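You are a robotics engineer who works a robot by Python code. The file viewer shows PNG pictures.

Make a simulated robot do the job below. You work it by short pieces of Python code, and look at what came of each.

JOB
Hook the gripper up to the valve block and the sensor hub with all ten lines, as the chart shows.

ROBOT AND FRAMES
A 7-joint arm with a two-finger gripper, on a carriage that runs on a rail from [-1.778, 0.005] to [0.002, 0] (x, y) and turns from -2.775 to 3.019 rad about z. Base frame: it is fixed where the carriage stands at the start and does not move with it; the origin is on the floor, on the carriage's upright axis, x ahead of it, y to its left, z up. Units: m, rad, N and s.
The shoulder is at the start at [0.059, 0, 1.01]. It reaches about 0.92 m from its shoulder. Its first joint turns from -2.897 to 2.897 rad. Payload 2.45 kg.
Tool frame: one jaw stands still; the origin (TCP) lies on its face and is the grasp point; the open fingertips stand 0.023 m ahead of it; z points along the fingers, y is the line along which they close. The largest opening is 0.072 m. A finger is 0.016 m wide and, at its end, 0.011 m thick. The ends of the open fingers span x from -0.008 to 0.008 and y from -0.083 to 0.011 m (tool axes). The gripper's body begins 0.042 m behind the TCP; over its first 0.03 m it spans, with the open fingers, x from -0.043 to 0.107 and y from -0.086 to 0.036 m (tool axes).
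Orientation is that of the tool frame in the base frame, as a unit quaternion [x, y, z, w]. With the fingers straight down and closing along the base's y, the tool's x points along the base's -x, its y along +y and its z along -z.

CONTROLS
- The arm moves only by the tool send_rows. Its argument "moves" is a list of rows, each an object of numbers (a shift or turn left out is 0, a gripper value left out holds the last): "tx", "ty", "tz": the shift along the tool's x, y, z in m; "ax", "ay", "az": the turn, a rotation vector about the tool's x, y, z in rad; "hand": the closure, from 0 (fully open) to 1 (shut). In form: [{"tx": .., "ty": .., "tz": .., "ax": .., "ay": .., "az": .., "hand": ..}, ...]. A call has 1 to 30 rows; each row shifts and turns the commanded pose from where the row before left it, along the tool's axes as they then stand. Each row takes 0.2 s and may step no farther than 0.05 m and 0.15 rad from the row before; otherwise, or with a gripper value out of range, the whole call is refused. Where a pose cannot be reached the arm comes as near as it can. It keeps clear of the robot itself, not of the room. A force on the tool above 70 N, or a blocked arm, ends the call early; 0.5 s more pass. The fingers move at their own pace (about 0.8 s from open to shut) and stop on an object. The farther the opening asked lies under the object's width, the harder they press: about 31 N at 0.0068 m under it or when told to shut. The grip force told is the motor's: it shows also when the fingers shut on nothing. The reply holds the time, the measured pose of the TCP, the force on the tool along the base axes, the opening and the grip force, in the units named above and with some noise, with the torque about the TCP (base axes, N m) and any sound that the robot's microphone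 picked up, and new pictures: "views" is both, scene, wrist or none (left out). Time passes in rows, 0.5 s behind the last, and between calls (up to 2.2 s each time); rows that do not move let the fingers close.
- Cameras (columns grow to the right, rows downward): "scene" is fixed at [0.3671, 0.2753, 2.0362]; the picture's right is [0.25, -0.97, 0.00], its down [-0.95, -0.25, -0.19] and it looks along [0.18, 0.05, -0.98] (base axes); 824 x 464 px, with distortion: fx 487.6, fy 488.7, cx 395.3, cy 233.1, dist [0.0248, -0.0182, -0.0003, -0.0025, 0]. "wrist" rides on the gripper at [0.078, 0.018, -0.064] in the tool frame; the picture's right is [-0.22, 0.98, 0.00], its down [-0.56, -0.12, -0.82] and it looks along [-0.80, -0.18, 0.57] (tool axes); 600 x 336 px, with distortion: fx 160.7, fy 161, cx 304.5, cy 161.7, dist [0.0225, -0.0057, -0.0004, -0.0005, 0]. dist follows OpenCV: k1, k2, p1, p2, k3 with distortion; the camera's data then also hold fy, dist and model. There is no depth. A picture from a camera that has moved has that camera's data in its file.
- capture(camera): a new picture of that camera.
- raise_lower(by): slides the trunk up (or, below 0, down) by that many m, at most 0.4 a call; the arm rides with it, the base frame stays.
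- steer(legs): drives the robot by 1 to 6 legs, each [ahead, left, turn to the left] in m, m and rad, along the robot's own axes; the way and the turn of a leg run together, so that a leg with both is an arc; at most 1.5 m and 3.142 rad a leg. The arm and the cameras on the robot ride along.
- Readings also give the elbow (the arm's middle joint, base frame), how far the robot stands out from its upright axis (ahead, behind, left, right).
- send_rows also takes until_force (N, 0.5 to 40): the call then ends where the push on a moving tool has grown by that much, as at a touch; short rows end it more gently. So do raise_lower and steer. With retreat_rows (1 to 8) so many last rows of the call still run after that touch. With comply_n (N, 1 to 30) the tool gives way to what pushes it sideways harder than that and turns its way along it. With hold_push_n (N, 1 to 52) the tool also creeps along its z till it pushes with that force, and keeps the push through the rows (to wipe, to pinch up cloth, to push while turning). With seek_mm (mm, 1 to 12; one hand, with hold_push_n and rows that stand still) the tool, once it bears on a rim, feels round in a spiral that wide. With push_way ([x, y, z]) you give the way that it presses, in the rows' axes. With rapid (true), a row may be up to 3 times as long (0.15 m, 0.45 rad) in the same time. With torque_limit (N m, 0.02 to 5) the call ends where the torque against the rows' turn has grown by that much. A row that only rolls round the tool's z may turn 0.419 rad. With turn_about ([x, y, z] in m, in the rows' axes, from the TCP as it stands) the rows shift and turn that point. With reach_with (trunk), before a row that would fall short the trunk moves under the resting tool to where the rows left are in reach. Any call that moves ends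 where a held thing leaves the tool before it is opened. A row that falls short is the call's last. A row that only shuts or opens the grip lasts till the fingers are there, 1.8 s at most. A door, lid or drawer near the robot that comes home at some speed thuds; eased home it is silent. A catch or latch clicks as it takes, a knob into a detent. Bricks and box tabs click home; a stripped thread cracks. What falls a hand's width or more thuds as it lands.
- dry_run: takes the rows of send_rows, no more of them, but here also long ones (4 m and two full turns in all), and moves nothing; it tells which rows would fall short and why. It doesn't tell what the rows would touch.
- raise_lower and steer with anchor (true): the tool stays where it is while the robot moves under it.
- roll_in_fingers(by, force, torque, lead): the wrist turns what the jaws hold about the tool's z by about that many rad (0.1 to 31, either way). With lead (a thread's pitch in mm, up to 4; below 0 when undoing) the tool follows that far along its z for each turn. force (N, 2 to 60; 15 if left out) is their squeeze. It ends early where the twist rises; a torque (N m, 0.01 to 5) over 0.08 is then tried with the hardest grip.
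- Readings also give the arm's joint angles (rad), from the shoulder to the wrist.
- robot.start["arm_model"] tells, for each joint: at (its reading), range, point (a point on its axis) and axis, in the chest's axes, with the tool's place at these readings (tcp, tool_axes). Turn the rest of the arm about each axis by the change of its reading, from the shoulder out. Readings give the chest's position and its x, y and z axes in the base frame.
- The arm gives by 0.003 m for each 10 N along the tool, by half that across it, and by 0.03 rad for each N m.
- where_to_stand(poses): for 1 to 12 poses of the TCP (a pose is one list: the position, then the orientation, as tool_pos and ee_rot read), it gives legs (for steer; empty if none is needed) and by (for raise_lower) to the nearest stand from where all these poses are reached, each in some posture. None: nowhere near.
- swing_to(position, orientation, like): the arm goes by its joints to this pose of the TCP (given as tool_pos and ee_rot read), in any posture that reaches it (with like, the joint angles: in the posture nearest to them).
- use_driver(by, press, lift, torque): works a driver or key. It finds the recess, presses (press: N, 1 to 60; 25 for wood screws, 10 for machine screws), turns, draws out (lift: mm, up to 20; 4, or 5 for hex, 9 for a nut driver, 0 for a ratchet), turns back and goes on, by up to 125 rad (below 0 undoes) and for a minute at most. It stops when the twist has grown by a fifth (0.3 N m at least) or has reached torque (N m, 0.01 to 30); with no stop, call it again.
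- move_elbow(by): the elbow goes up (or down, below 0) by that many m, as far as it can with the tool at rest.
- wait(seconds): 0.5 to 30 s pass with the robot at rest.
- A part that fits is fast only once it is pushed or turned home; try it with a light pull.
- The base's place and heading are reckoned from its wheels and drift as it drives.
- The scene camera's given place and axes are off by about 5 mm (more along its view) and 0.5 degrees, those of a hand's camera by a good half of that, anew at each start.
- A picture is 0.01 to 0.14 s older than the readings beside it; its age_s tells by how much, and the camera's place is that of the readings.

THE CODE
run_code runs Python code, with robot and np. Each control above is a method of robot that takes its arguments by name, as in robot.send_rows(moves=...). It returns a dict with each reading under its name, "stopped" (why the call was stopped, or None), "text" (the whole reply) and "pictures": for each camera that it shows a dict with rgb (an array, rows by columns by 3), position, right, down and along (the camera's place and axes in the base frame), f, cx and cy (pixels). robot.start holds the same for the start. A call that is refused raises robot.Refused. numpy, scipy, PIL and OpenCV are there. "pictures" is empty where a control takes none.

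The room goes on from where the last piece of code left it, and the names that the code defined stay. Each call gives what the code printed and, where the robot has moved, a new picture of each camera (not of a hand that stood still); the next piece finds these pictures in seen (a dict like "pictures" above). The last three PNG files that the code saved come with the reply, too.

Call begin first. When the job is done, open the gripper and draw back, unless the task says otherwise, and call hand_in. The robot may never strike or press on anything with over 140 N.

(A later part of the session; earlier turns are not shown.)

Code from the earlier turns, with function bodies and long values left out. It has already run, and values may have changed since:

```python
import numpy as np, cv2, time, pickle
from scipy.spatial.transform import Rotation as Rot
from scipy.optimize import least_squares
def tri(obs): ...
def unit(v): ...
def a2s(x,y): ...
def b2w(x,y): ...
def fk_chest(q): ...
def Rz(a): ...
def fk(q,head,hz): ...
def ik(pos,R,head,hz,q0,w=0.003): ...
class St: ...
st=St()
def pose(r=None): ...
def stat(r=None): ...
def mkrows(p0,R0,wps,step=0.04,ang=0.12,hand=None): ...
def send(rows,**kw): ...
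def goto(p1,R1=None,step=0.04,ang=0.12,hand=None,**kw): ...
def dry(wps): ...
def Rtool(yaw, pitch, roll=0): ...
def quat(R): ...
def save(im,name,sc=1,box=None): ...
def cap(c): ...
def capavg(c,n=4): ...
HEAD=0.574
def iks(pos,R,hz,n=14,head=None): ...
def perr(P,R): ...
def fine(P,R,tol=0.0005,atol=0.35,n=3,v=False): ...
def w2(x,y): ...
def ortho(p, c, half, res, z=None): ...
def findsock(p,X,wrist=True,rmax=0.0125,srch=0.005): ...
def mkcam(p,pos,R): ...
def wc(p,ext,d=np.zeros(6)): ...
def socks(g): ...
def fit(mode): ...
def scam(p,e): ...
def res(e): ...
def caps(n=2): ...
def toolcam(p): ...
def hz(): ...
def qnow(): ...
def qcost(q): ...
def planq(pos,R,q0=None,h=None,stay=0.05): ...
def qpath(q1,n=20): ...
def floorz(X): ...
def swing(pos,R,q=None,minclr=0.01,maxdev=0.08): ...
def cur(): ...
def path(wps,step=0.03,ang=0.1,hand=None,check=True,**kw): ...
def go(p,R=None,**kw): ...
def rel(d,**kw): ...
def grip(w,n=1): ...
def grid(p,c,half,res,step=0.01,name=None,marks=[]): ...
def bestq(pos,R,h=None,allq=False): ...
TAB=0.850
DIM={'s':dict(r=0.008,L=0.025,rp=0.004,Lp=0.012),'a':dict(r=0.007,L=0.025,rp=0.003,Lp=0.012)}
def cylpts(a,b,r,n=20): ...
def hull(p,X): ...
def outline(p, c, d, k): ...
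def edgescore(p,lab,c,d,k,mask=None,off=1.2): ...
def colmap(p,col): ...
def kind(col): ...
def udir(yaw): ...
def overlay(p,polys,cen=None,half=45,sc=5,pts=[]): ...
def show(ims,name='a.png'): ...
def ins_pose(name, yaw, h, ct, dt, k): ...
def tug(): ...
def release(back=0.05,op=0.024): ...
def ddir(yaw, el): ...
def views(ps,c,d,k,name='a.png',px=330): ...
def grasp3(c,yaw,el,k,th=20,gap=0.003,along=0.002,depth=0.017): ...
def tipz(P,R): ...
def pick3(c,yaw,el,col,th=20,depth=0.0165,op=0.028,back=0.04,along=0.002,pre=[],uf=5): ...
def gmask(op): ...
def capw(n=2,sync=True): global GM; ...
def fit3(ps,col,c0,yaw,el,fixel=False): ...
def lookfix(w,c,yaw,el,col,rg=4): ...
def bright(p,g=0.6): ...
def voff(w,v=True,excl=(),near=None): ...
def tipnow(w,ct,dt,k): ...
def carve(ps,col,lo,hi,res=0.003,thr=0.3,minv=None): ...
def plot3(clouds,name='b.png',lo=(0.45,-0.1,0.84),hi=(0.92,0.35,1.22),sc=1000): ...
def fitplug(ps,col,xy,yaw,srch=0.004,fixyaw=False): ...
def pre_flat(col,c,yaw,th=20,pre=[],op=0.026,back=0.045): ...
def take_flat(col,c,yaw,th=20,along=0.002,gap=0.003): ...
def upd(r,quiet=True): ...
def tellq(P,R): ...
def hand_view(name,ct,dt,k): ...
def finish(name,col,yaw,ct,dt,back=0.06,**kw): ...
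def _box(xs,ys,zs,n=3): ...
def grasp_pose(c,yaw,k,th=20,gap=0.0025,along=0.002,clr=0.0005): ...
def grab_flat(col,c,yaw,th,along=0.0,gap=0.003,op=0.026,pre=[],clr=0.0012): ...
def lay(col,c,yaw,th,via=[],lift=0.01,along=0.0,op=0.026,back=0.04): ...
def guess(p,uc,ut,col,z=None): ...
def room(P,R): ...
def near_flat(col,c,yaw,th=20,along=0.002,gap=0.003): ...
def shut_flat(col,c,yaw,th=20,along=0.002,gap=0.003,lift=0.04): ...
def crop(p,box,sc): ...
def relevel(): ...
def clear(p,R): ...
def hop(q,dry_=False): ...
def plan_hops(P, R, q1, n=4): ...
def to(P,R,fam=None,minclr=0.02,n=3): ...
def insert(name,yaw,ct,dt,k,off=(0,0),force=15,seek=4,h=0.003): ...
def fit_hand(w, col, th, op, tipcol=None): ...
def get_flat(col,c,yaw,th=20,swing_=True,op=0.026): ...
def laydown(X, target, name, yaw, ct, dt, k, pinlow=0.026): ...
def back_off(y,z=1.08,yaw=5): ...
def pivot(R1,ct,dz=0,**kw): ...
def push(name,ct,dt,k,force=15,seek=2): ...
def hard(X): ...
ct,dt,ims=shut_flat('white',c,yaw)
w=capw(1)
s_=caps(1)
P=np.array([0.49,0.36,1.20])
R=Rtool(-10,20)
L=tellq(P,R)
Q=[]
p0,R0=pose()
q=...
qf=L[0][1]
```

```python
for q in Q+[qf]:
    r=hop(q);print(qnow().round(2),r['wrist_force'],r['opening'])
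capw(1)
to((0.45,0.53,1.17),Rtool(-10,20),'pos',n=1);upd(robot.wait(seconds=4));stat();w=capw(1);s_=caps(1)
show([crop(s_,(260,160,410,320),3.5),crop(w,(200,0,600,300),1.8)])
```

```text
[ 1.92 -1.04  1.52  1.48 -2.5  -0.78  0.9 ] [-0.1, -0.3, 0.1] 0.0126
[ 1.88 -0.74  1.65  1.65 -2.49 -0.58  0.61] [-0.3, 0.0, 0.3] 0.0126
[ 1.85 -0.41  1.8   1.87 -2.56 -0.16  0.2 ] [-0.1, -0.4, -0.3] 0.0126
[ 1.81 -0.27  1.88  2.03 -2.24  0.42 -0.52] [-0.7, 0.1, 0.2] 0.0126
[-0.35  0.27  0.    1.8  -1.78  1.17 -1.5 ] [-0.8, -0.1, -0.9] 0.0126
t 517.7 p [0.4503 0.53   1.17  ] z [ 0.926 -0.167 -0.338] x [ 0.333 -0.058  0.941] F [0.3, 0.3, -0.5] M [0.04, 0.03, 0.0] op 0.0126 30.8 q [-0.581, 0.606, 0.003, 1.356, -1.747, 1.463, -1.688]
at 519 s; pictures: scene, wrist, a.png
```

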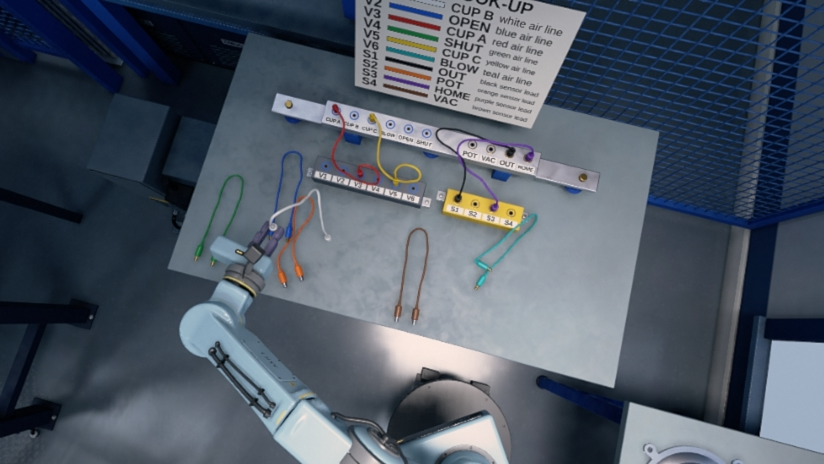

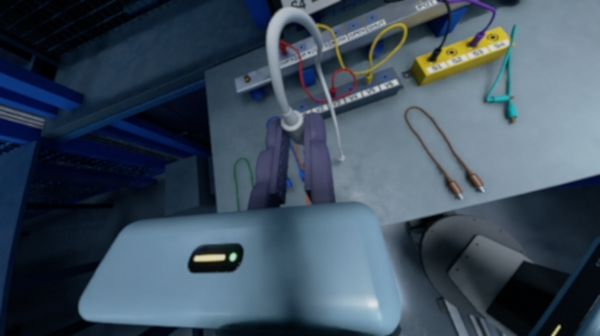

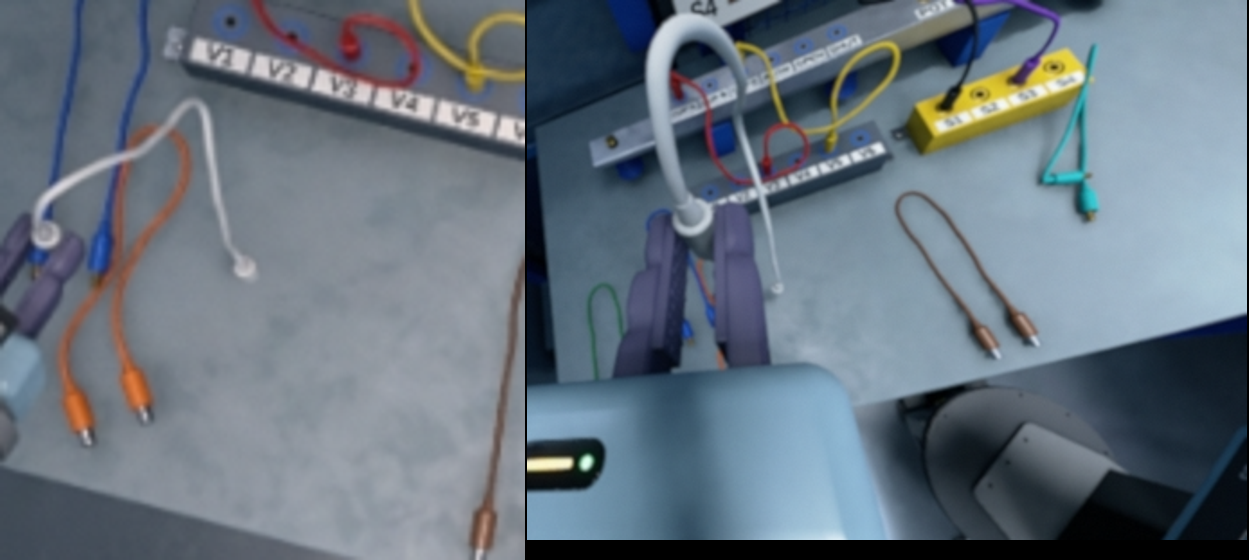

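```python
X,rr=tri([(w,(339,160)),(s_,(260+244/3.5,160+268/3.5))]);print(X,rr)
for yw in (0,-10,-20): print(yw,bestq(*ins_pose('V1',yw,0,ct,dt,'a')))
Ph,Rh=laydown(X,(0.47,0.46),'V1',-10,ct,dt,'a');stat();w=capw(1);s_=caps(1)
show([crop(s_,(270,130,400,290),3.5)]+views([toolcam(w)],ct,dt,'a',None))
```

```text
[0.5171 0.4869 0.8555] [array([-0.1, -0.1]), array([0. , 0.1])]
0 (0.005528721004679258, array([-0.2801,  1.1266, -0.0101,  1.0819, -1.9398,  0.9176, -1.2522]))
-10 (0.005545570098383507, array([-0.301 ,  1.2085,  0.0101,  0.8911, -1.8121,  1.1299, -1.4653]))
-20 (0.005852220425579563, array([-0.3226,  1.3467,  0.0106,  0.5744, -1.7306,  1.3775, -1.7177]))
t 536.9 p [0.66   0.5359 0.935 ] z [ 0.927 -0.158 -0.341] x [ 0.336 -0.062  0.94 ] F [-0.1, -0.2, 0.2] M [-0.03, -0.03, -0.03] op 0.0126 30.8 q [-0.29, 1.194, 0.035, 0.89, -1.827, 1.136, -1.482]
at 537 s; pictures: scene, wrist, a.png
```

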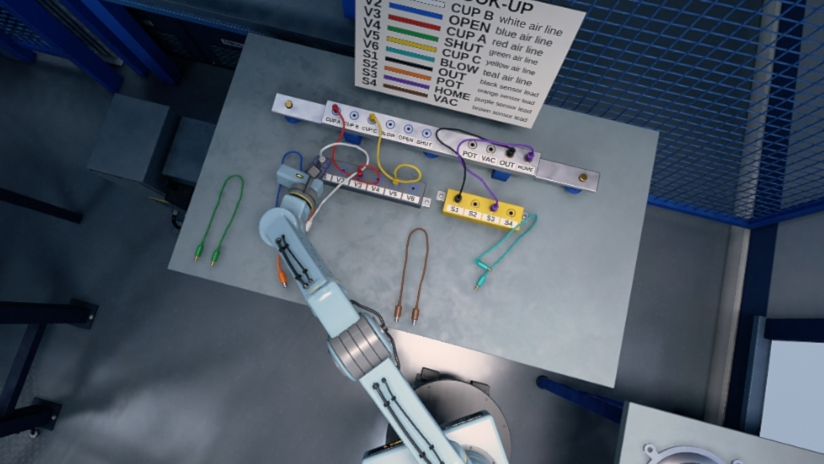

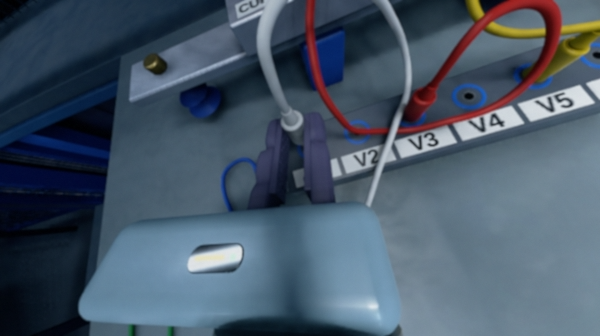

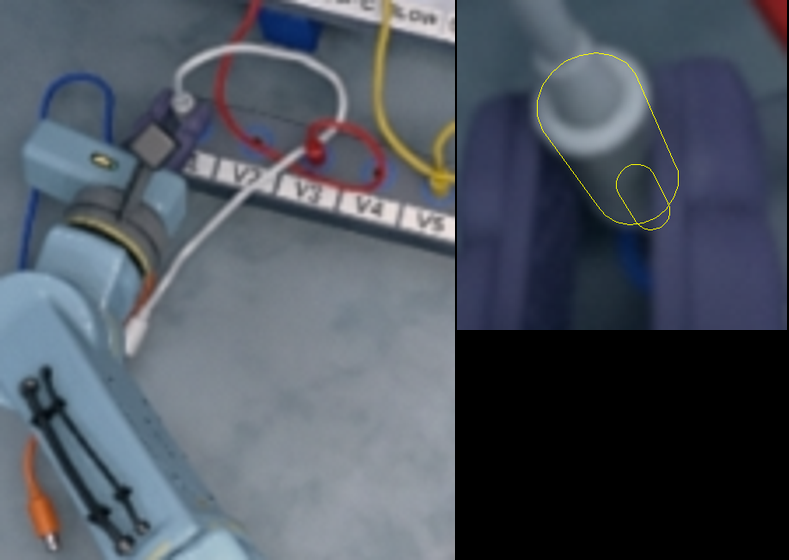

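```python
Ph,Rh=ins_pose('V1',18,0.012,ct,dt,'a');print(bestq(Ph,Rh),room(*ins_pose('V1',18,-0.013,ct,dt,'a')))
path([(Ph+[-0.03,-0.04,0.02],Rh)],step=0.01,ang=0.05);upd(robot.wait(seconds=2));s1=caps(1)
path([(Ph,Rh)],step=0.01);upd(robot.wait(seconds=4));stat();w=capw(1);s_=caps(1)
show([crop(s1,(270,130,400,290),3.5),crop(s_,(270,130,400,290),3.5)])
```

```text
(0.008618579444324684, array([-0.21  ,  1.0253, -0.0157,  1.2868, -2.3786,  0.6319, -0.8286])) {'cam': (0.111, [0.646, 0.487, 1.001]), 'body': (0.048, [0.591, 0.594, 0.898]), 'wrist': (0.043, [0.582, 0.501, 0.893])}
t 546.8 p [0.6634 0.5273 0.9364] z [ 0.892  0.289 -0.348] x [0.331 0.107 0.937] F [-0.5, -0.2, -1.0] M [0.03, 0.0, -0.02] op 0.0126 30.5 q [-0.178, 1.023, 0.042, 1.286, -2.377, 0.656, -0.887]
at 547 s; pictures: scene, wrist, a.png
```

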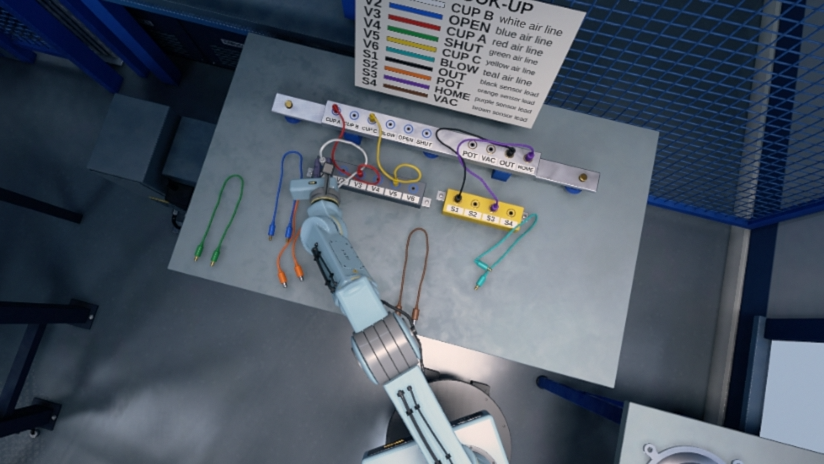

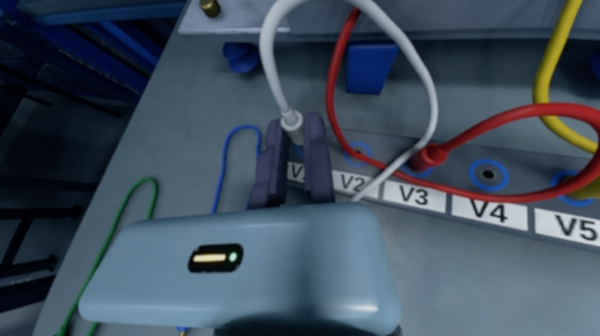

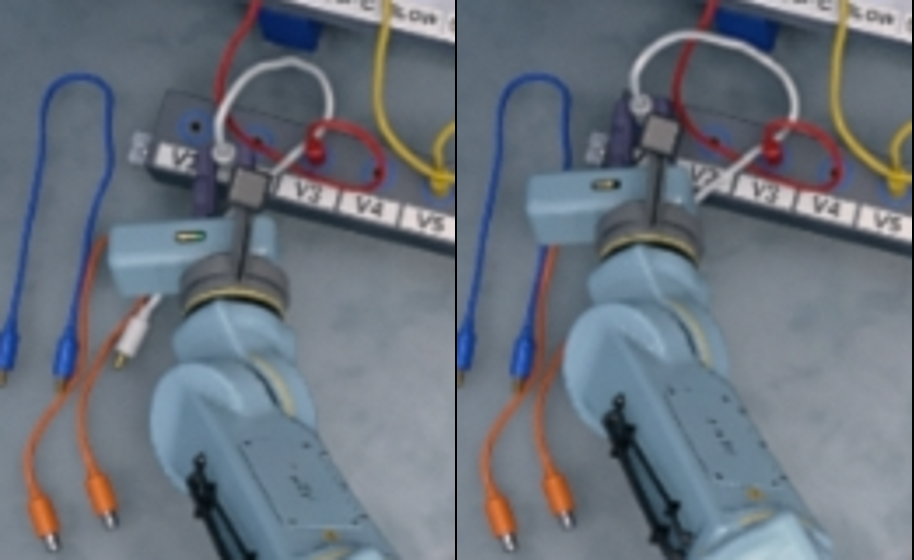

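```python
Ph,Rh=ins_pose('V1',-8,0.012,ct,dt,'a');go(Ph,Rh,ang=0.06)
finish('V1','white',-8,ct+[0,0,-0.0003],dt,back=0.045)
p,R=cur();path([p+[-0.03,0,0.04],((0.50,0.53,1.0),Rtool(-10,30))],step=0.02)
to((0.46,0.54,0.96),Rtool(-10,60));w=capw();s_=caps();stat()
show([grid(w,(0.53,0.545,0.8566),0.04,0.0002,0.01),crop(s_,(270,110,400,260),3)])
```

```text
seen: [('V4', [-0.5, -1.1])]
  err [ 0.8 -0.7 -0.2] F [-0.3, 0.3, -0.2]
  STOP: stopped in row 5: it sank and bears again, or is held from two sides; the c
  >> heard: snap
   ['mean force: [-1.17, -1.53, 5.82]', 'the tool went since the first touch: [-0.0012, 0.0, -0.0089]']
  pin from [ 2.2 -0.5  3.3] to [  0.5  -0.5 -12.4] lean 2.6
  STOP: stopped in row 5: the force on the tool changed by as much as was asked; th
  tug: rose 0.2 F [-1.8, -1.8, -0.6] held
  DONE V1 white
t 557.3 p [0.6159 0.5401 0.9233] z [ 0.944 -0.144 -0.298] x [ 0.293 -0.055  0.955] F [0.8, -0.2, -0.7] M [-0.03, 0.02, -0.02] op 0.0237 0.1 q [-0.407, 1.138, -0.101, 1.096, -1.845, 1.117, -1.265]
t 562.5 p [0.4595 0.5404 0.9604] z [ 0.491 -0.087 -0.867] x [ 0.854 -0.15   0.498] F [0.3, 0.3, 0.4] M [-0.01, -0.03, 0.0] op 0.0237 0.0 q [-0.422, 0.81, 0.044, 1.33, -0.958, 1.066, -1.836]
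at 563 s; pictures: scene, wrist, a.png
```

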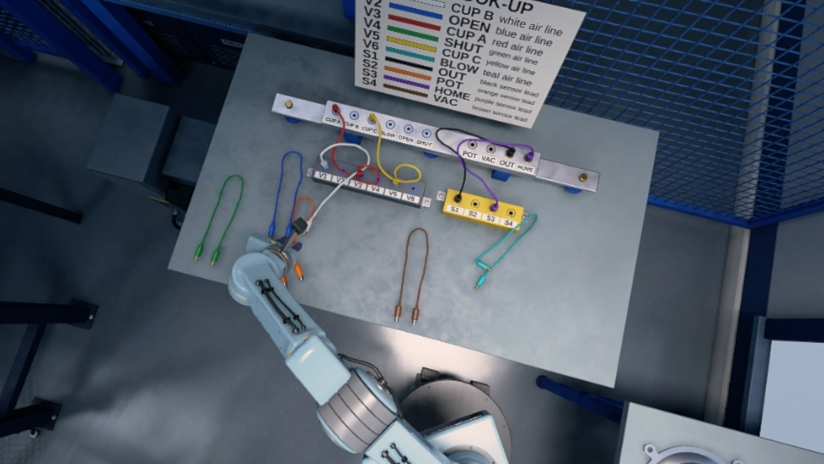

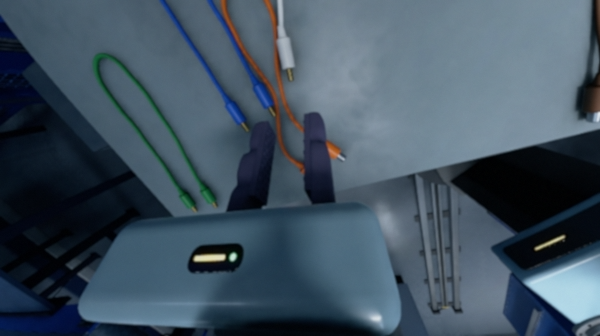

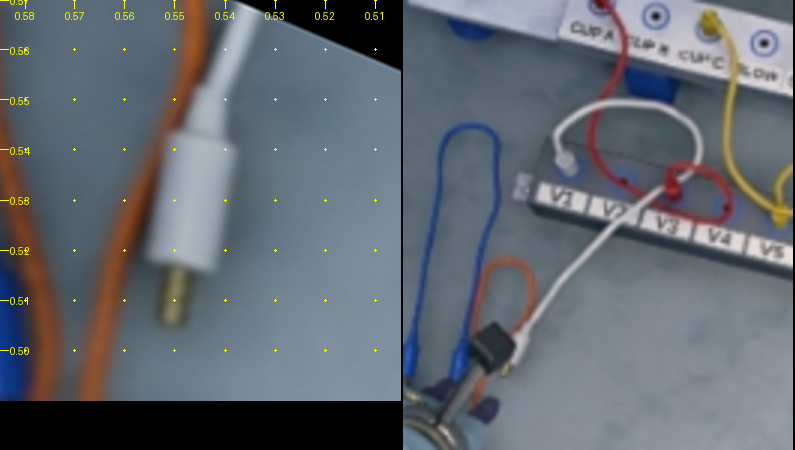

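```python
def setz(z,tol=0.0007):
    for i in range(3):
        w=capw()
        if abs(w['tp'][2]-z)<tol: break
        p,R=cur();r=go(np.array([p[0],p[1],z]),R,step=0.002,until_force=3)
        if r.get('stopped'): break
    w=capw();print('  z',round(w['tp'][2],4));return w
c,yaw,sc_=fitplug([w],'white',(0.5295,0.5465),-10);print(c,yaw,sc_)
th=20;ty=-12
Pg,Rg=grasp_pose(c,ty,'a',th,gap=0.0095);print(room(Pg,Rg),bestq(Pg,Rg),bestq(Pg+[0.005,0,0.04],Rg))
grip(0.026)
to(Pg+[-0.04,-0.01,0.09],Rtool(ty,100),'neg')
go(Pg+[0.0,0,0.03],Rg,step=0.01,until_force=4);w=capw();ims=views([w],c,ddir(yaw,0),'a',None)
go(Pg+[0,0,0.009],Rg,step=0.005,until_force=4);w=setz(0.881);ims+=views([w],c,ddir(yaw,0),'a',None);stat();show(ims)
```

```text
[0.5294 0.5467 0.8566] -6.199839125149291 0.1292190682142973
{'cam': (0.007, [0.65, 0.498, 0.897]), 'body': (0.055, [0.592, 0.605, 0.905]), 'wrist': (0.08, [0.601, 0.515, 0.93])} (0.0005045711528922296, array([-0.1518,  1.3264,  0.0009,  0.4343, -2.2319, -1.9421,  1.5433])) (99, None)
  z 0.8812
t 575.8 p [0.5343 0.5293 0.8807] z [-0.335  0.072 -0.939] x [ 0.92  -0.189 -0.343] F [0.3, 0.3, -0.2] M [0.02, 0.04, 0.03] op 0.0257 0.0 q [-0.159, 1.321, -0.037, 0.433, -2.189, -1.958, 1.539]
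at 576 s; pictures: scene, wrist, a.png
```

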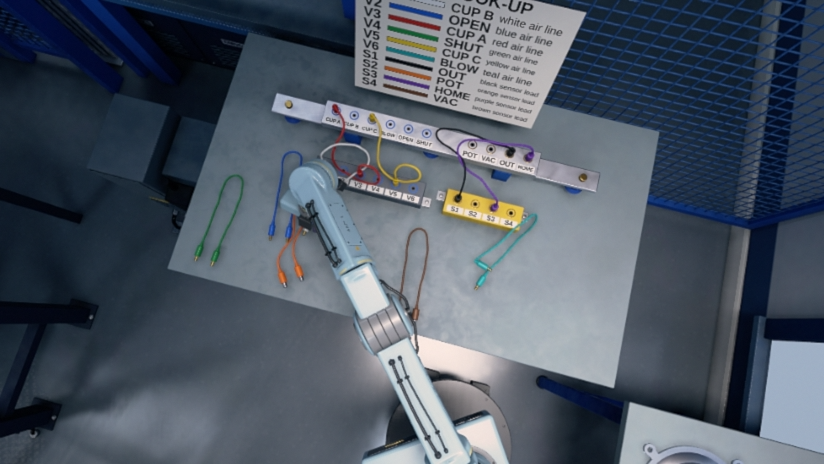

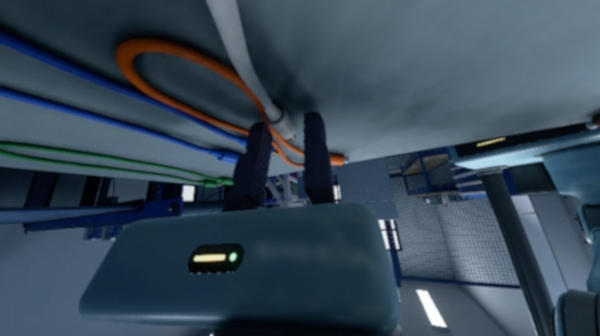

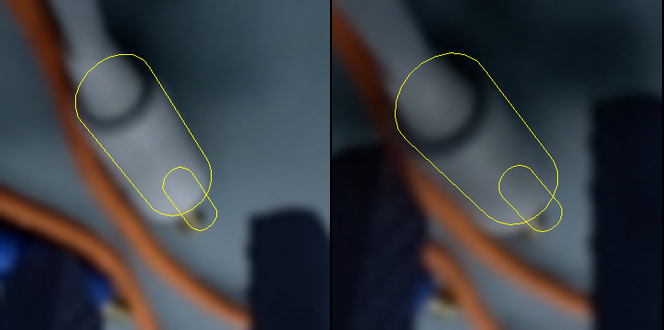

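```python
rel(Rg[:,1]*0.022,step=0.003,until_force=4);w=capw();stat()
show([crop(bright(w),(200,50,380,180),4)])
```

```text
t 577.9 p [0.5289 0.5086 0.8814] z [-0.335  0.072 -0.939] x [ 0.92  -0.191 -0.343] F [0.0, 0.7, -0.2] M [0.01, 0.03, 0.01] op 0.0257 0.1 q [-0.159, 1.206, -0.084, 0.691, -2.236, -1.782, 1.377]
at 578 s; pictures: scene, wrist, a.png
```

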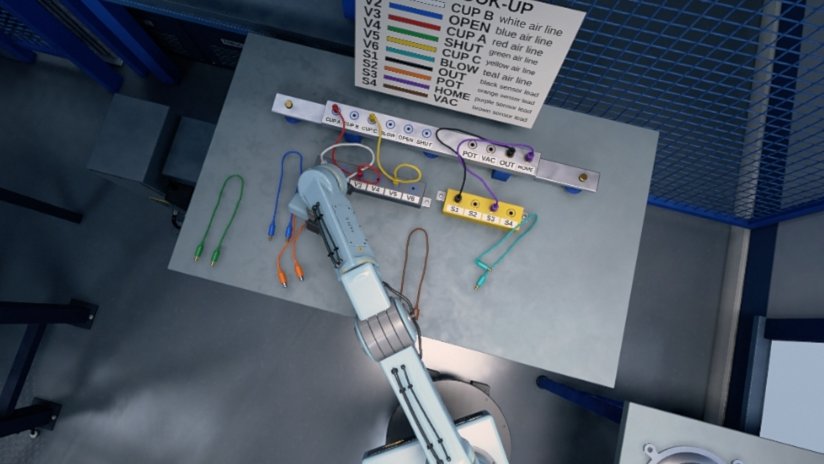

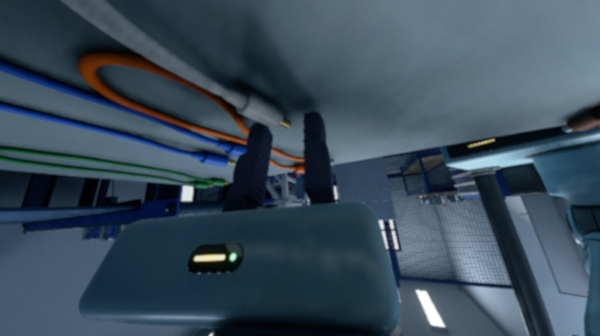

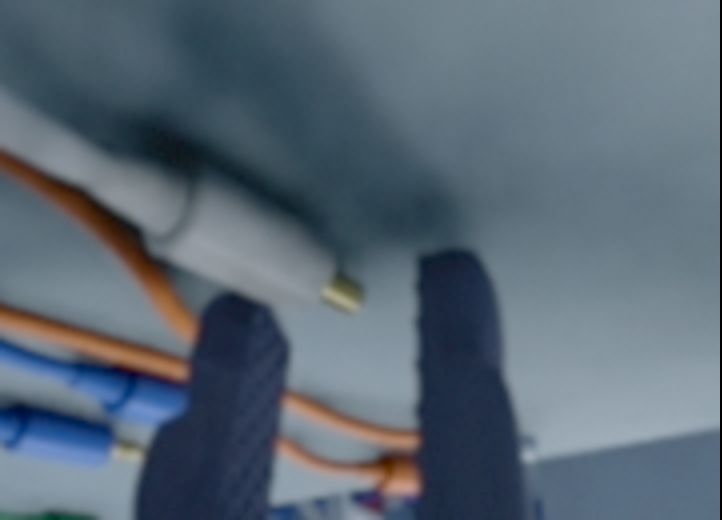

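```python
c,yaw=guess(w,(259,108),(289,125),'white');print(c,yaw)
p,R=cur();path([(p+[-0.005,0,0.03],R),((0.49,0.50,0.94),Rtool(5,75))],step=0.012);w=capw();s_=caps();stat()
show([grid(w,(0.54,0.535,0.8566),0.04,0.0002,0.01)])
```

```text
[0.5465 0.5289 0.8566] 10.969769245655904
t 580.4 p [0.4887 0.4988 0.9406] z [ 0.263  0.027 -0.964] x [0.961 0.083 0.264] F [0.9, 0.4, -0.2] M [0.01, 0.01, -0.04] op 0.0257 0.0 q [-0.635, 0.876, -0.625, 1.374, -2.487, -0.958, 0.745]
at 580 s; pictures: scene, wrist, a.png
```

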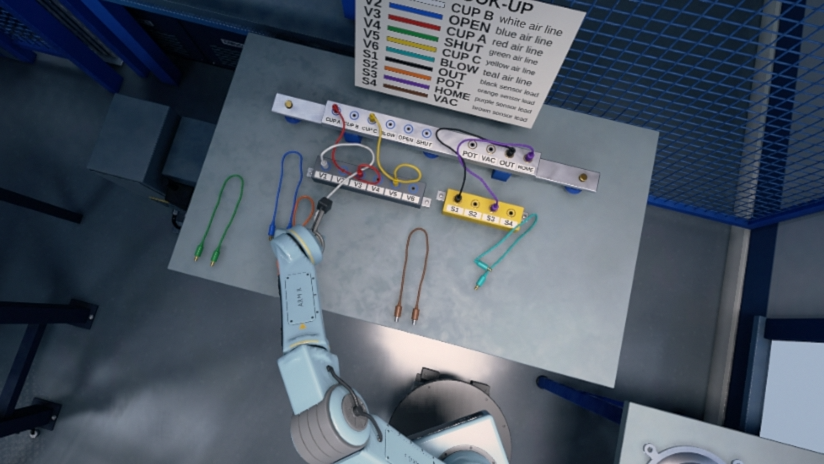

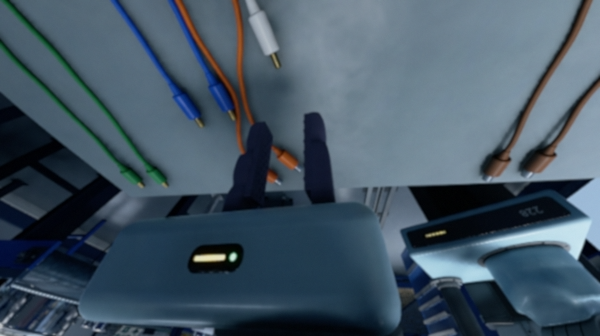

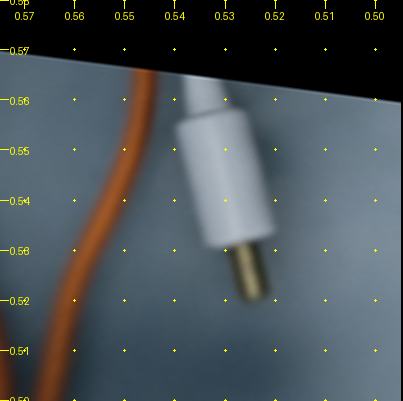

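```python
c,yaw,sc_=fitplug([w],'white',(0.5445,0.530),13);print(c,yaw,sc_)
def touch(dz=0.008):
    p,R=cur();r=go(p-[0,0,dz],R,step=0.001,until_force=3);w=capw();print('  touch at',round(w['tp'][2],4),'tips',round(tipz(w['tp'],w['tR']),4),bool(r.get('stopped')));return w
def grab2(col,c,yaw,th=-20,gap=0.004,op=0.021,along=0.0):
    k=kind(col);Pg,Rg=grasp_pose(c,yaw,k,th,gap=gap,along=along)
    path([(Pg-Rg[:,2]*0.03,Rg)],hand=1-op/0.072,step=0.02);w=capw();ims=views([w],c,ddir(yaw,0),k,None)
    go(Pg+[0,0,0.004],Rg,step=0.006,until_force=4);capw();w=touch();ims+=views([w],c,ddir(yaw,0),k,None)
    rel(-Rg[:,1]*(gap-0.0005)+[0,0,0.0007]);grip(0);print('  op',st.last['opening']);return ims
ims=grab2('white',c,yaw)
rel([0,0,0.012]);w=capw();ims.append(crop(bright(w),(240,70,350,170),3.3));show(ims)
```

```text
[0.544  0.5298 0.8566] 14.227762810057508 0.27115179039537907
  STOP: stopped in row 8: the force on the tool changed by as much as was asked; th
  touch at 0.8753 tips 0.851 True
  op 0.0122
at 587 s; pictures: scene, wrist, a.png
```

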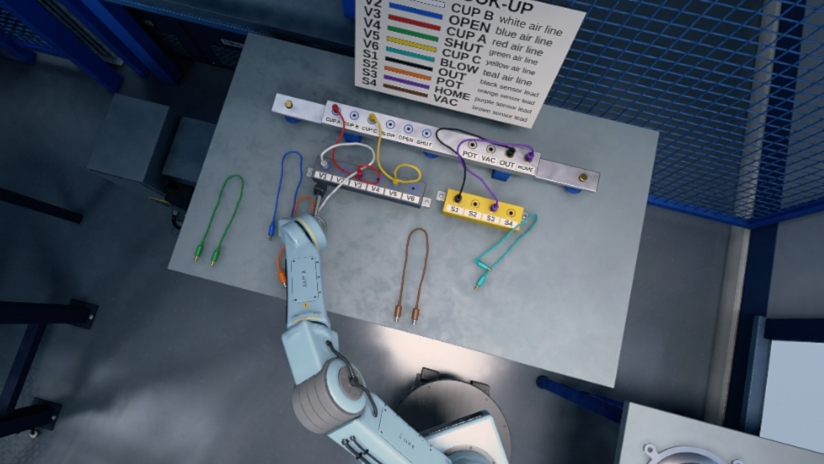

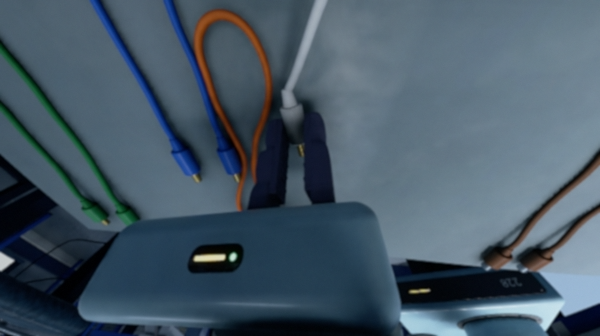

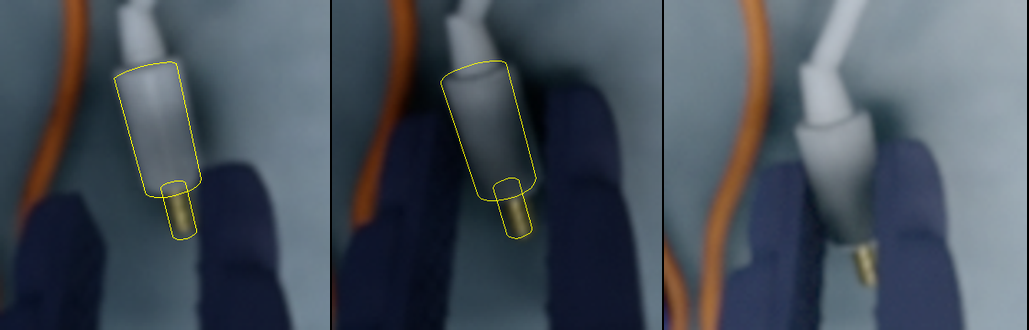

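```python
def cage(col,c,yaw,th0,th1,along0=0.0,along1=0.002,via=[]):
    k=kind(col);c=np.array([c[0],c[1],TAB+DIM[k]['r']])
    P,R=grasp_pose(c,yaw,k,th0,gap=0,along=along0)
    path(via+[(P+[0,0,0.012],R)],step=0.015);capw();go(P+[0,0,0.004],R,step=0.005);capw();w=touch()
    dz=w['tp']-P+[0,0,0.0013];dz[:2]=0
    go(P+dz,R);grip(2*DIM[k]['r']+0.003)
    n=int(abs(th1-th0)/5)+1
    path([grasp_pose(c,yaw,k,th0+(th1-th0)*i/n,gap=0.0007,along=along0+(along1-along0)*i/n,clr=0.0005+dz[2]+0.0005) for i in range(1,n+1)],until_force=6)
    w=capw();c2,y2,s=fitplug([w],col,c,yaw,srch=0.004);print('  caged',((c2-c)*1e3).round(1),round(y2-yaw,1),round(s,2),'tips',round(tipz(w['tp'],w['tR']),4))
    return w,c2
cN=np.array([0.515,0.46,0.8566]);print(room(*grasp_pose(cN,-5,'a',22)),bestq(*grasp_pose(cN,-5,'a',22)))
w,c2=cage('white',cN,-5,-20,22);stat()
show(views([bright(w)],cN,ddir(-5,0),'a',None,px=450))
```

```text
{'cam': (0.003, [0.643, 0.433, 0.893]), 'body': (0.053, [0.573, 0.532, 0.903]), 'wrist': (0.078, [0.593, 0.444, 0.928])} (0.0007150090066072499, array([-0.077 ,  1.084 , -0.0013,  0.9844, -2.3887, -1.6391,  1.1383]))
  STOP: stopped in row 8: the force on the tool changed by as much as was asked; th
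  touch at 0.875 tips 0.8506 True
  caged [-4.3 -0.5  0. ] 45.9 0.16 tips 0.8538
t 594.7 p [0.5225 0.4539 0.8785] z [-0.37   0.026 -0.928] x [ 0.925 -0.081 -0.371] F [0.9, 0.4, 0.1] M [0.01, 0.0, -0.01] op 0.0163 0.0 q [-0.223, 1.112, -0.351, 0.965, -2.059, -1.74, 1.044]
at 595 s; pictures: scene, wrist, a.png
```

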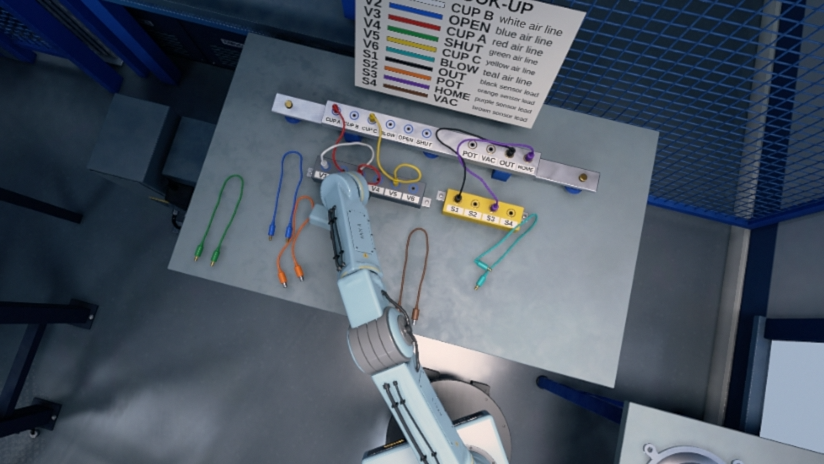

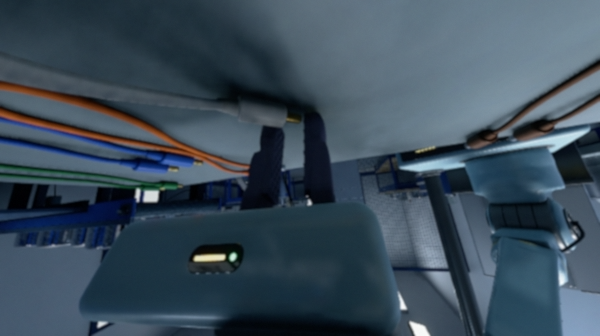

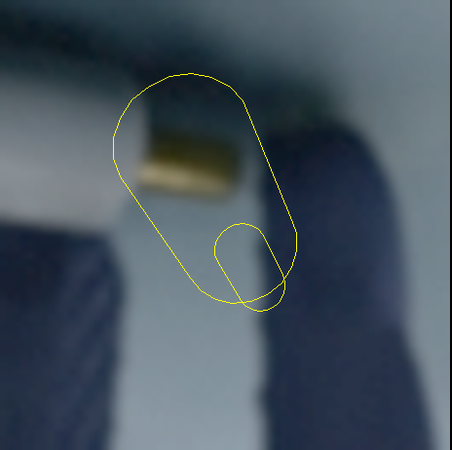

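```python
c,yaw=guess(w,(260,109),(300,118),'white');print(c,yaw)
p,R=cur();path([(p+[-0.01,0,0.035],R),((0.48,0.45,0.95),Rtool(15,70))],step=0.012);upd(robot.wait(seconds=3));w=capw();s_=caps();stat()
show([grid(w,(0.535,0.50,0.8566),0.05,0.00025,0.01),crop(s_,(270,110,400,260),3)])
```

```text
[0.5399 0.4738 0.8566] 42.09544841878372
t 600.8 p [0.4806 0.4481 0.9487] z [ 0.322  0.09  -0.942] x [0.911 0.24  0.335] F [-0.6, 0.5, 0.5] M [0.05, 0.0, -0.01] op 0.0163 0.1 q [-0.681, 0.759, -0.681, 1.644, -2.454, -0.698, 0.333]
at 601 s; pictures: scene, wrist, a.png
```

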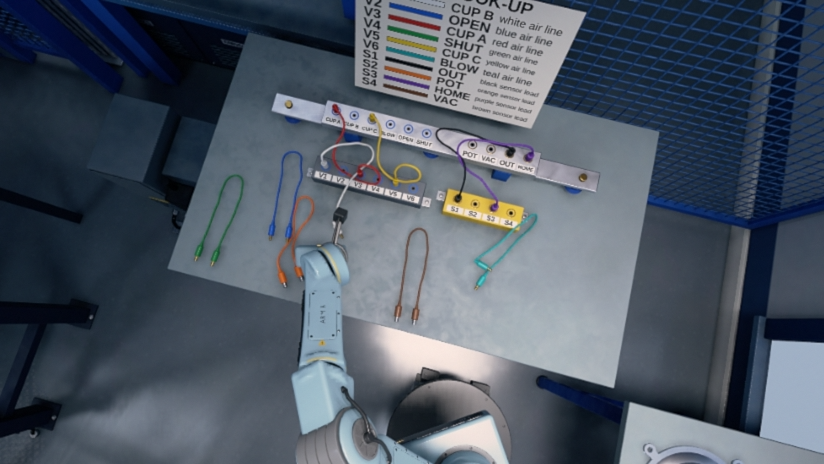

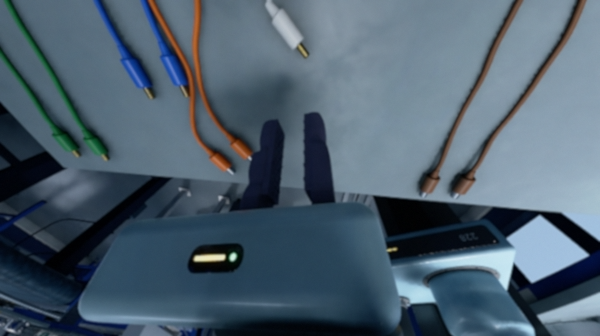

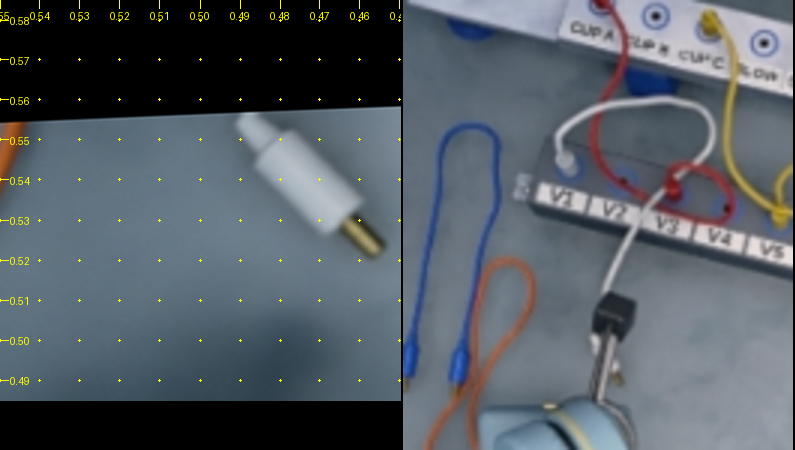

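```python
c,yaw,sc_=fitplug([w],'white',(0.5395,0.473),44);print(c,yaw,sc_)
th=16;ty=40
Pg,Rg=grasp_pose(c,ty,'a',th,gap=0.004);print(room(Pg,Rg),bestq(Pg,Rg),bestq(Pg+[0,0,0.04],Rg))
t=np.radians(th)
for yw in (-3,0,5):
    P,R=ins_pose('CUPB',yw,-0.013,np.array([-0.002,-0.0063,0.019]),np.array([-np.cos(t),0,np.sin(t)]),'a');print(yw,room(P,R),bestq(P+[0,0,.03],R))
path([(Pg+[-0.03,-0.02,0.07],Rtool(ty,95)),(Pg+[0,0,0.035],Rg)],hand=1-0.027/0.072);w=capw();ims=views([w],c,ddir(yaw,0),'a',None)
go(Pg+[0,0,0.014],Rg,step=0.006,until_force=4);w=capw();ims+=views([bright(w)],c,ddir(yaw,0),'a',None);show(ims);stat()
```

```text
[0.5394 0.4727 0.8566] 45.028412518473914 0.2541057653725147
{'cam': (0.011, [0.645, 0.502, 0.901]), 'body': (0.057, [0.526, 0.56, 0.907]), 'wrist': (0.085, [0.601, 0.51, 0.935])} (0.05606198642829032, array([-0.1701,  1.2245, -0.0999,  0.6597, -2.4537, -1.867 ,  0.5766])) (0.022789584299897015, array([-0.1523,  1.1868, -0.0405,  0.6167, -2.4516, -1.9781,  0.654 ]))
-3 {'cam': (0.202, [0.725, 0.462, 1.052]), 'body': (0.072, [0.702, 0.525, 0.962]), 'wrist': (0.015, [0.688, 0.458, 0.967])} (0.0010590410452708005, array([-0.1233,  1.293 ,  0.0019,  0.5065, -1.6296,  0.8462, -1.7596]))
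0 {'cam': (0.202, [0.726, 0.458, 1.052]), 'body': (0.072, [0.701, 0.561, 0.962]), 'wrist': (0.009, [0.676, 0.462, 0.961])} (2.1663374104486412e-05, array([-0.1129,  1.2473,  0.    ,  0.6086, -1.6791,  0.7656, -1.6615]))
5 {'cam': (0.202, [0.73, 0.452, 1.052]), 'body': (0.072, [0.694, 0.566, 0.962]), 'wrist': (0.005, [0.69, 0.452, 0.957])} (0.0015829042415426773, array([-0.0945,  1.1954, -0.0029,  0.7246, -1.7642,  0.643 , -1.521 ]))
t 604.4 p [0.553  0.4702 0.8886] z [-0.211 -0.184 -0.96 ] x [ 0.737  0.615 -0.28 ] F [0.2, 0.6, -0.5] M [0.03, 0.0, 0.03] op 0.0262 0.1 q [-0.23, 1.241, -0.339, 0.607, -2.199, -1.962, 0.555]
at 604 s; pictures: scene, wrist, a.png
```

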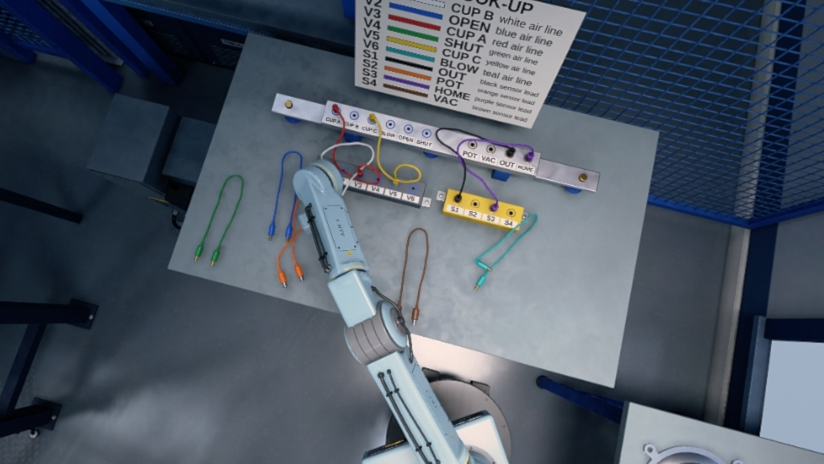

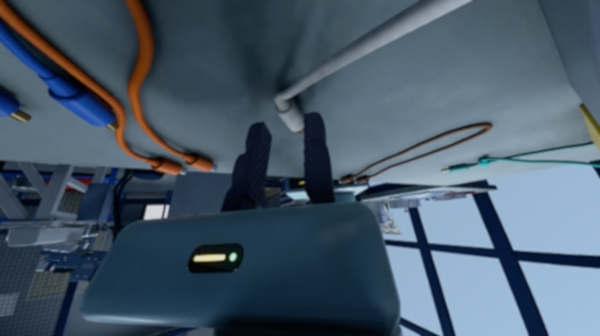

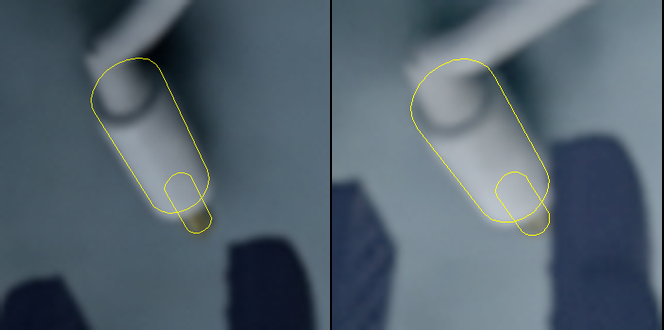

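```python
ct,dt,ims=shut_flat('white',c,ty,th,gap=0.004,lift=0.02)
p,R=cur();path([(p+[-0.04,-0.02,0.06],Rtool(25,95))]);capw(1)
to((0.57,0.47,1.05),Rtool(-3,th),'pos');stat();w=capw();s_=caps(1)
show(ims+views([toolcam(w)],ct,dt,'a',None)+[crop(s_,(290,100,420,240),3.3)])
```

```text
STOP: stopped in row 6: the force on the tool changed by as much as was asked; th
  touch dz 0.3
  op 0.0124 0.0124 ct [-0.0019 -0.0062  0.019 ]
t 616.6 p [0.5694 0.4696 1.0507] z [ 0.96  -0.049 -0.277] x [ 0.277 -0.016  0.961] F [0.0, -0.6, 0.3] M [-0.03, 0.03, 0.0] op 0.0124 30.7 q [-0.354, 0.726, -0.028, 1.574, -2.051, 1.077, -1.15]
at 617 s; pictures: scene, wrist, a.png
```

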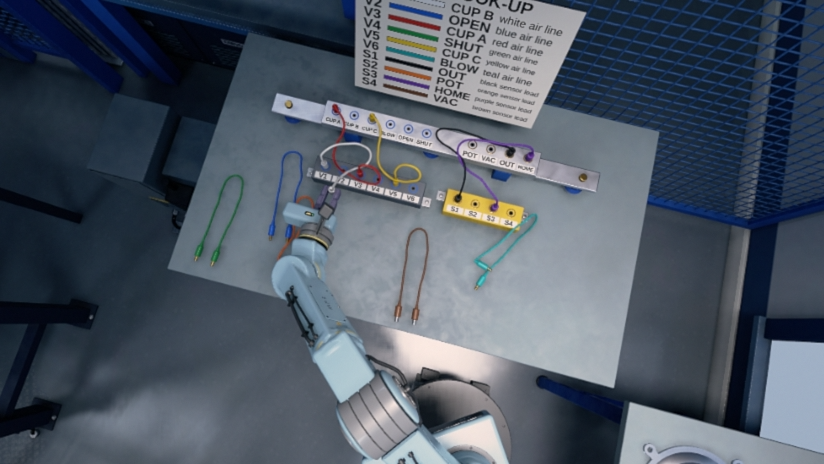

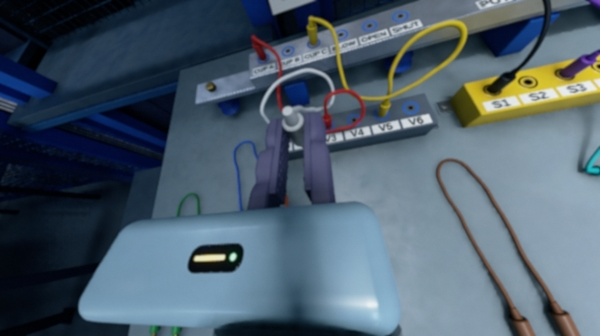

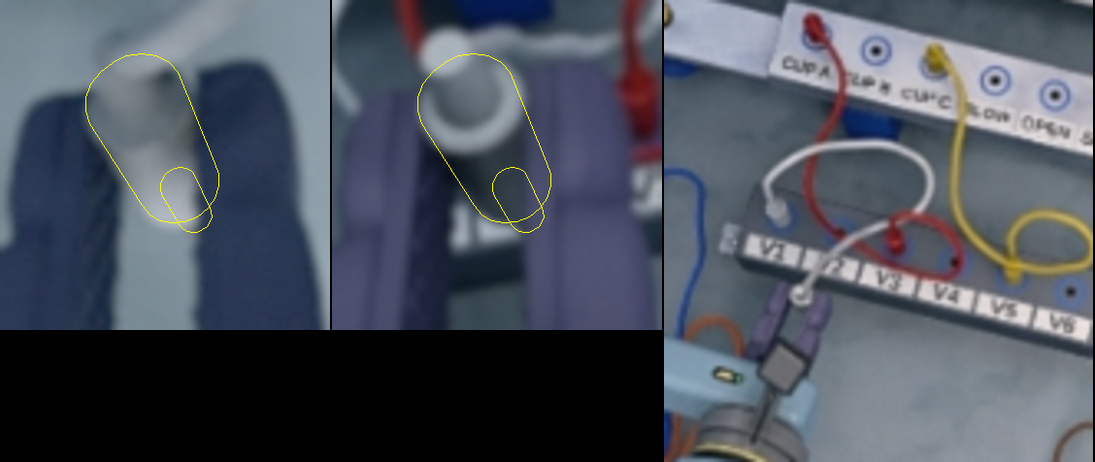

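```python
Ph,Rh=ins_pose('CUPB',-2,0.015,ct,dt,'a');print(Ph)
wps=[((0.65,0.485,1.08),Rh),((0.74,0.49,1.06),Rh),(Ph+[-0.005,0,0.02],Rh),(Ph,Rh)]
print(dry(wps+[ins_pose('CUPB',-2,-0.015,ct,dt,'a')]))
path(wps,step=0.015,until_force=6);stat();w=capw();s_=caps(1)
show([crop(w,(150,30,450,210),2.5),crop(s_,(290,80,440,220),3.3)]+views([toolcam(w)],ct,dt,'a',None))
```

```text
[0.7805 0.4891 0.9963]
every row is in reach
t 627.4 p [0.7806 0.4907 0.9973] z [ 0.962 -0.034 -0.269] x [ 0.269 -0.012  0.963] F [-0.8, 0.4, 0.2] M [-0.03, 0.04, 0.0] op 0.0124 30.9 q [-0.108, 1.288, 0.049, 0.518, -1.688, 0.834, -1.74]
at 627 s; pictures: scene, wrist, a.png
```

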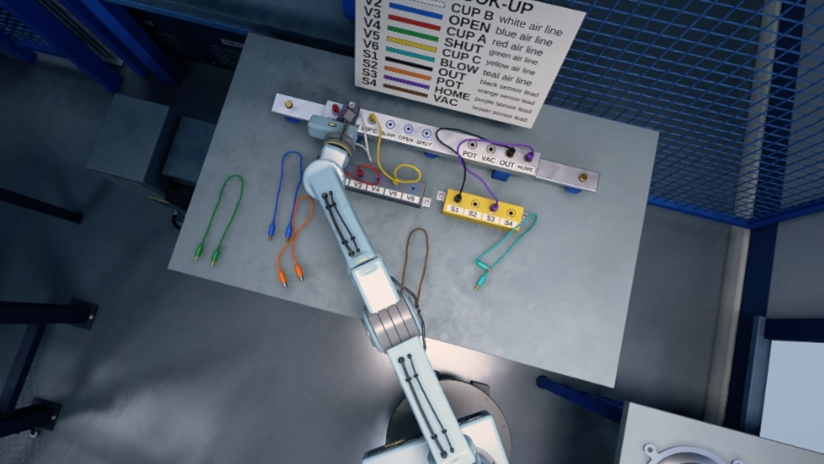

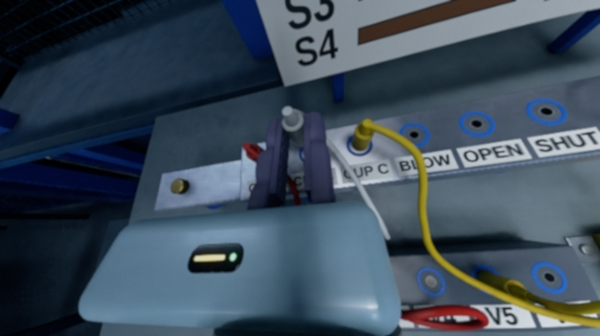

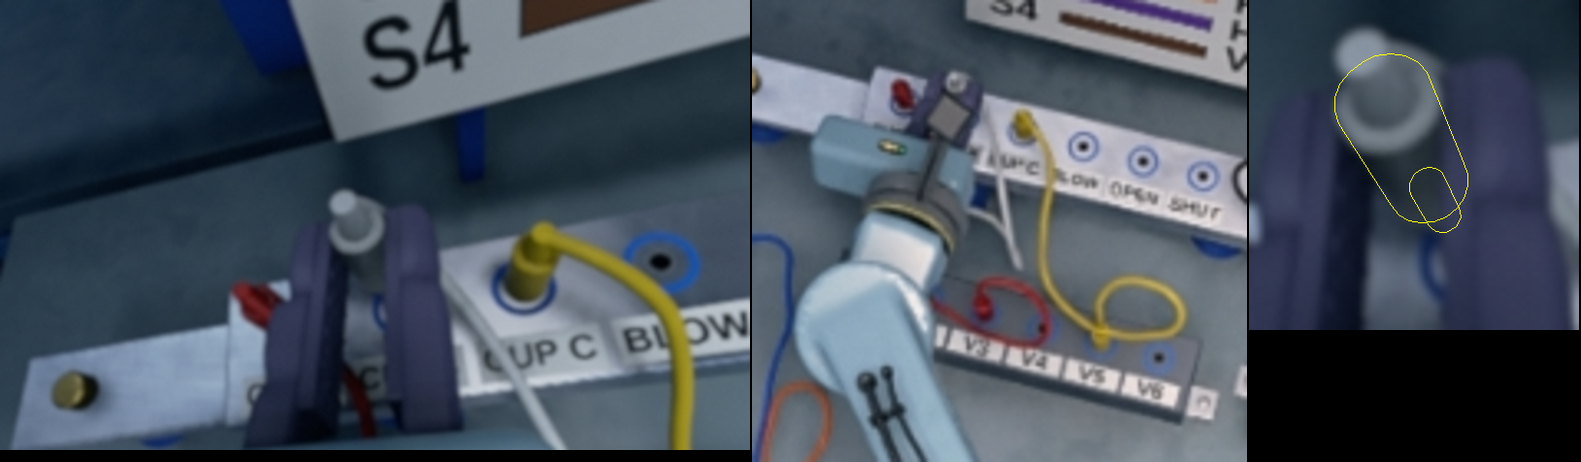

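```python
ok=finish('CUPB','white',-2,ct,dt,back=0.05)
w=capw();show([crop(w,(150,30,450,210),2.5)])
```

```text
seen: [('OPEN', [-1.9, -0.5]), ('SHUT', [-2.0, -0.1])]
  err [ 2.2  0.9 -0.6] F [-1.1, 0.9, -0.5]
  STOP: stopped in row 5: it sank and bears again, or is held from two sides; the c
  >> heard: snap
   ['mean force: [-1.83, -0.54, 7.44]', 'the tool went since the first touch: [-0.0009, -0.0003, -0.0074]']
  pin from [ 0.9 -0.   1.8] to [ -0.2  -0.3 -10.1] lean 1.8
  STOP: stopped in row 7: the force on the tool changed by as much as was asked; th
  tug: rose 0.1 F [0.0, 0.9, 1.2] held
  DONE CUPB white
t 636.8 p [0.7315 0.4877 0.9846] z [ 0.969 -0.038 -0.243] x [ 0.242 -0.023  0.97 ] F [0.0, 1.5, -1.0] M [0.03, 0.04, 0.03] op 0.0235 0.1 q [-0.211, 1.126, -0.113, 0.948, -1.876, 0.831, -1.297]
at 637 s; pictures: scene, wrist, a.png
```

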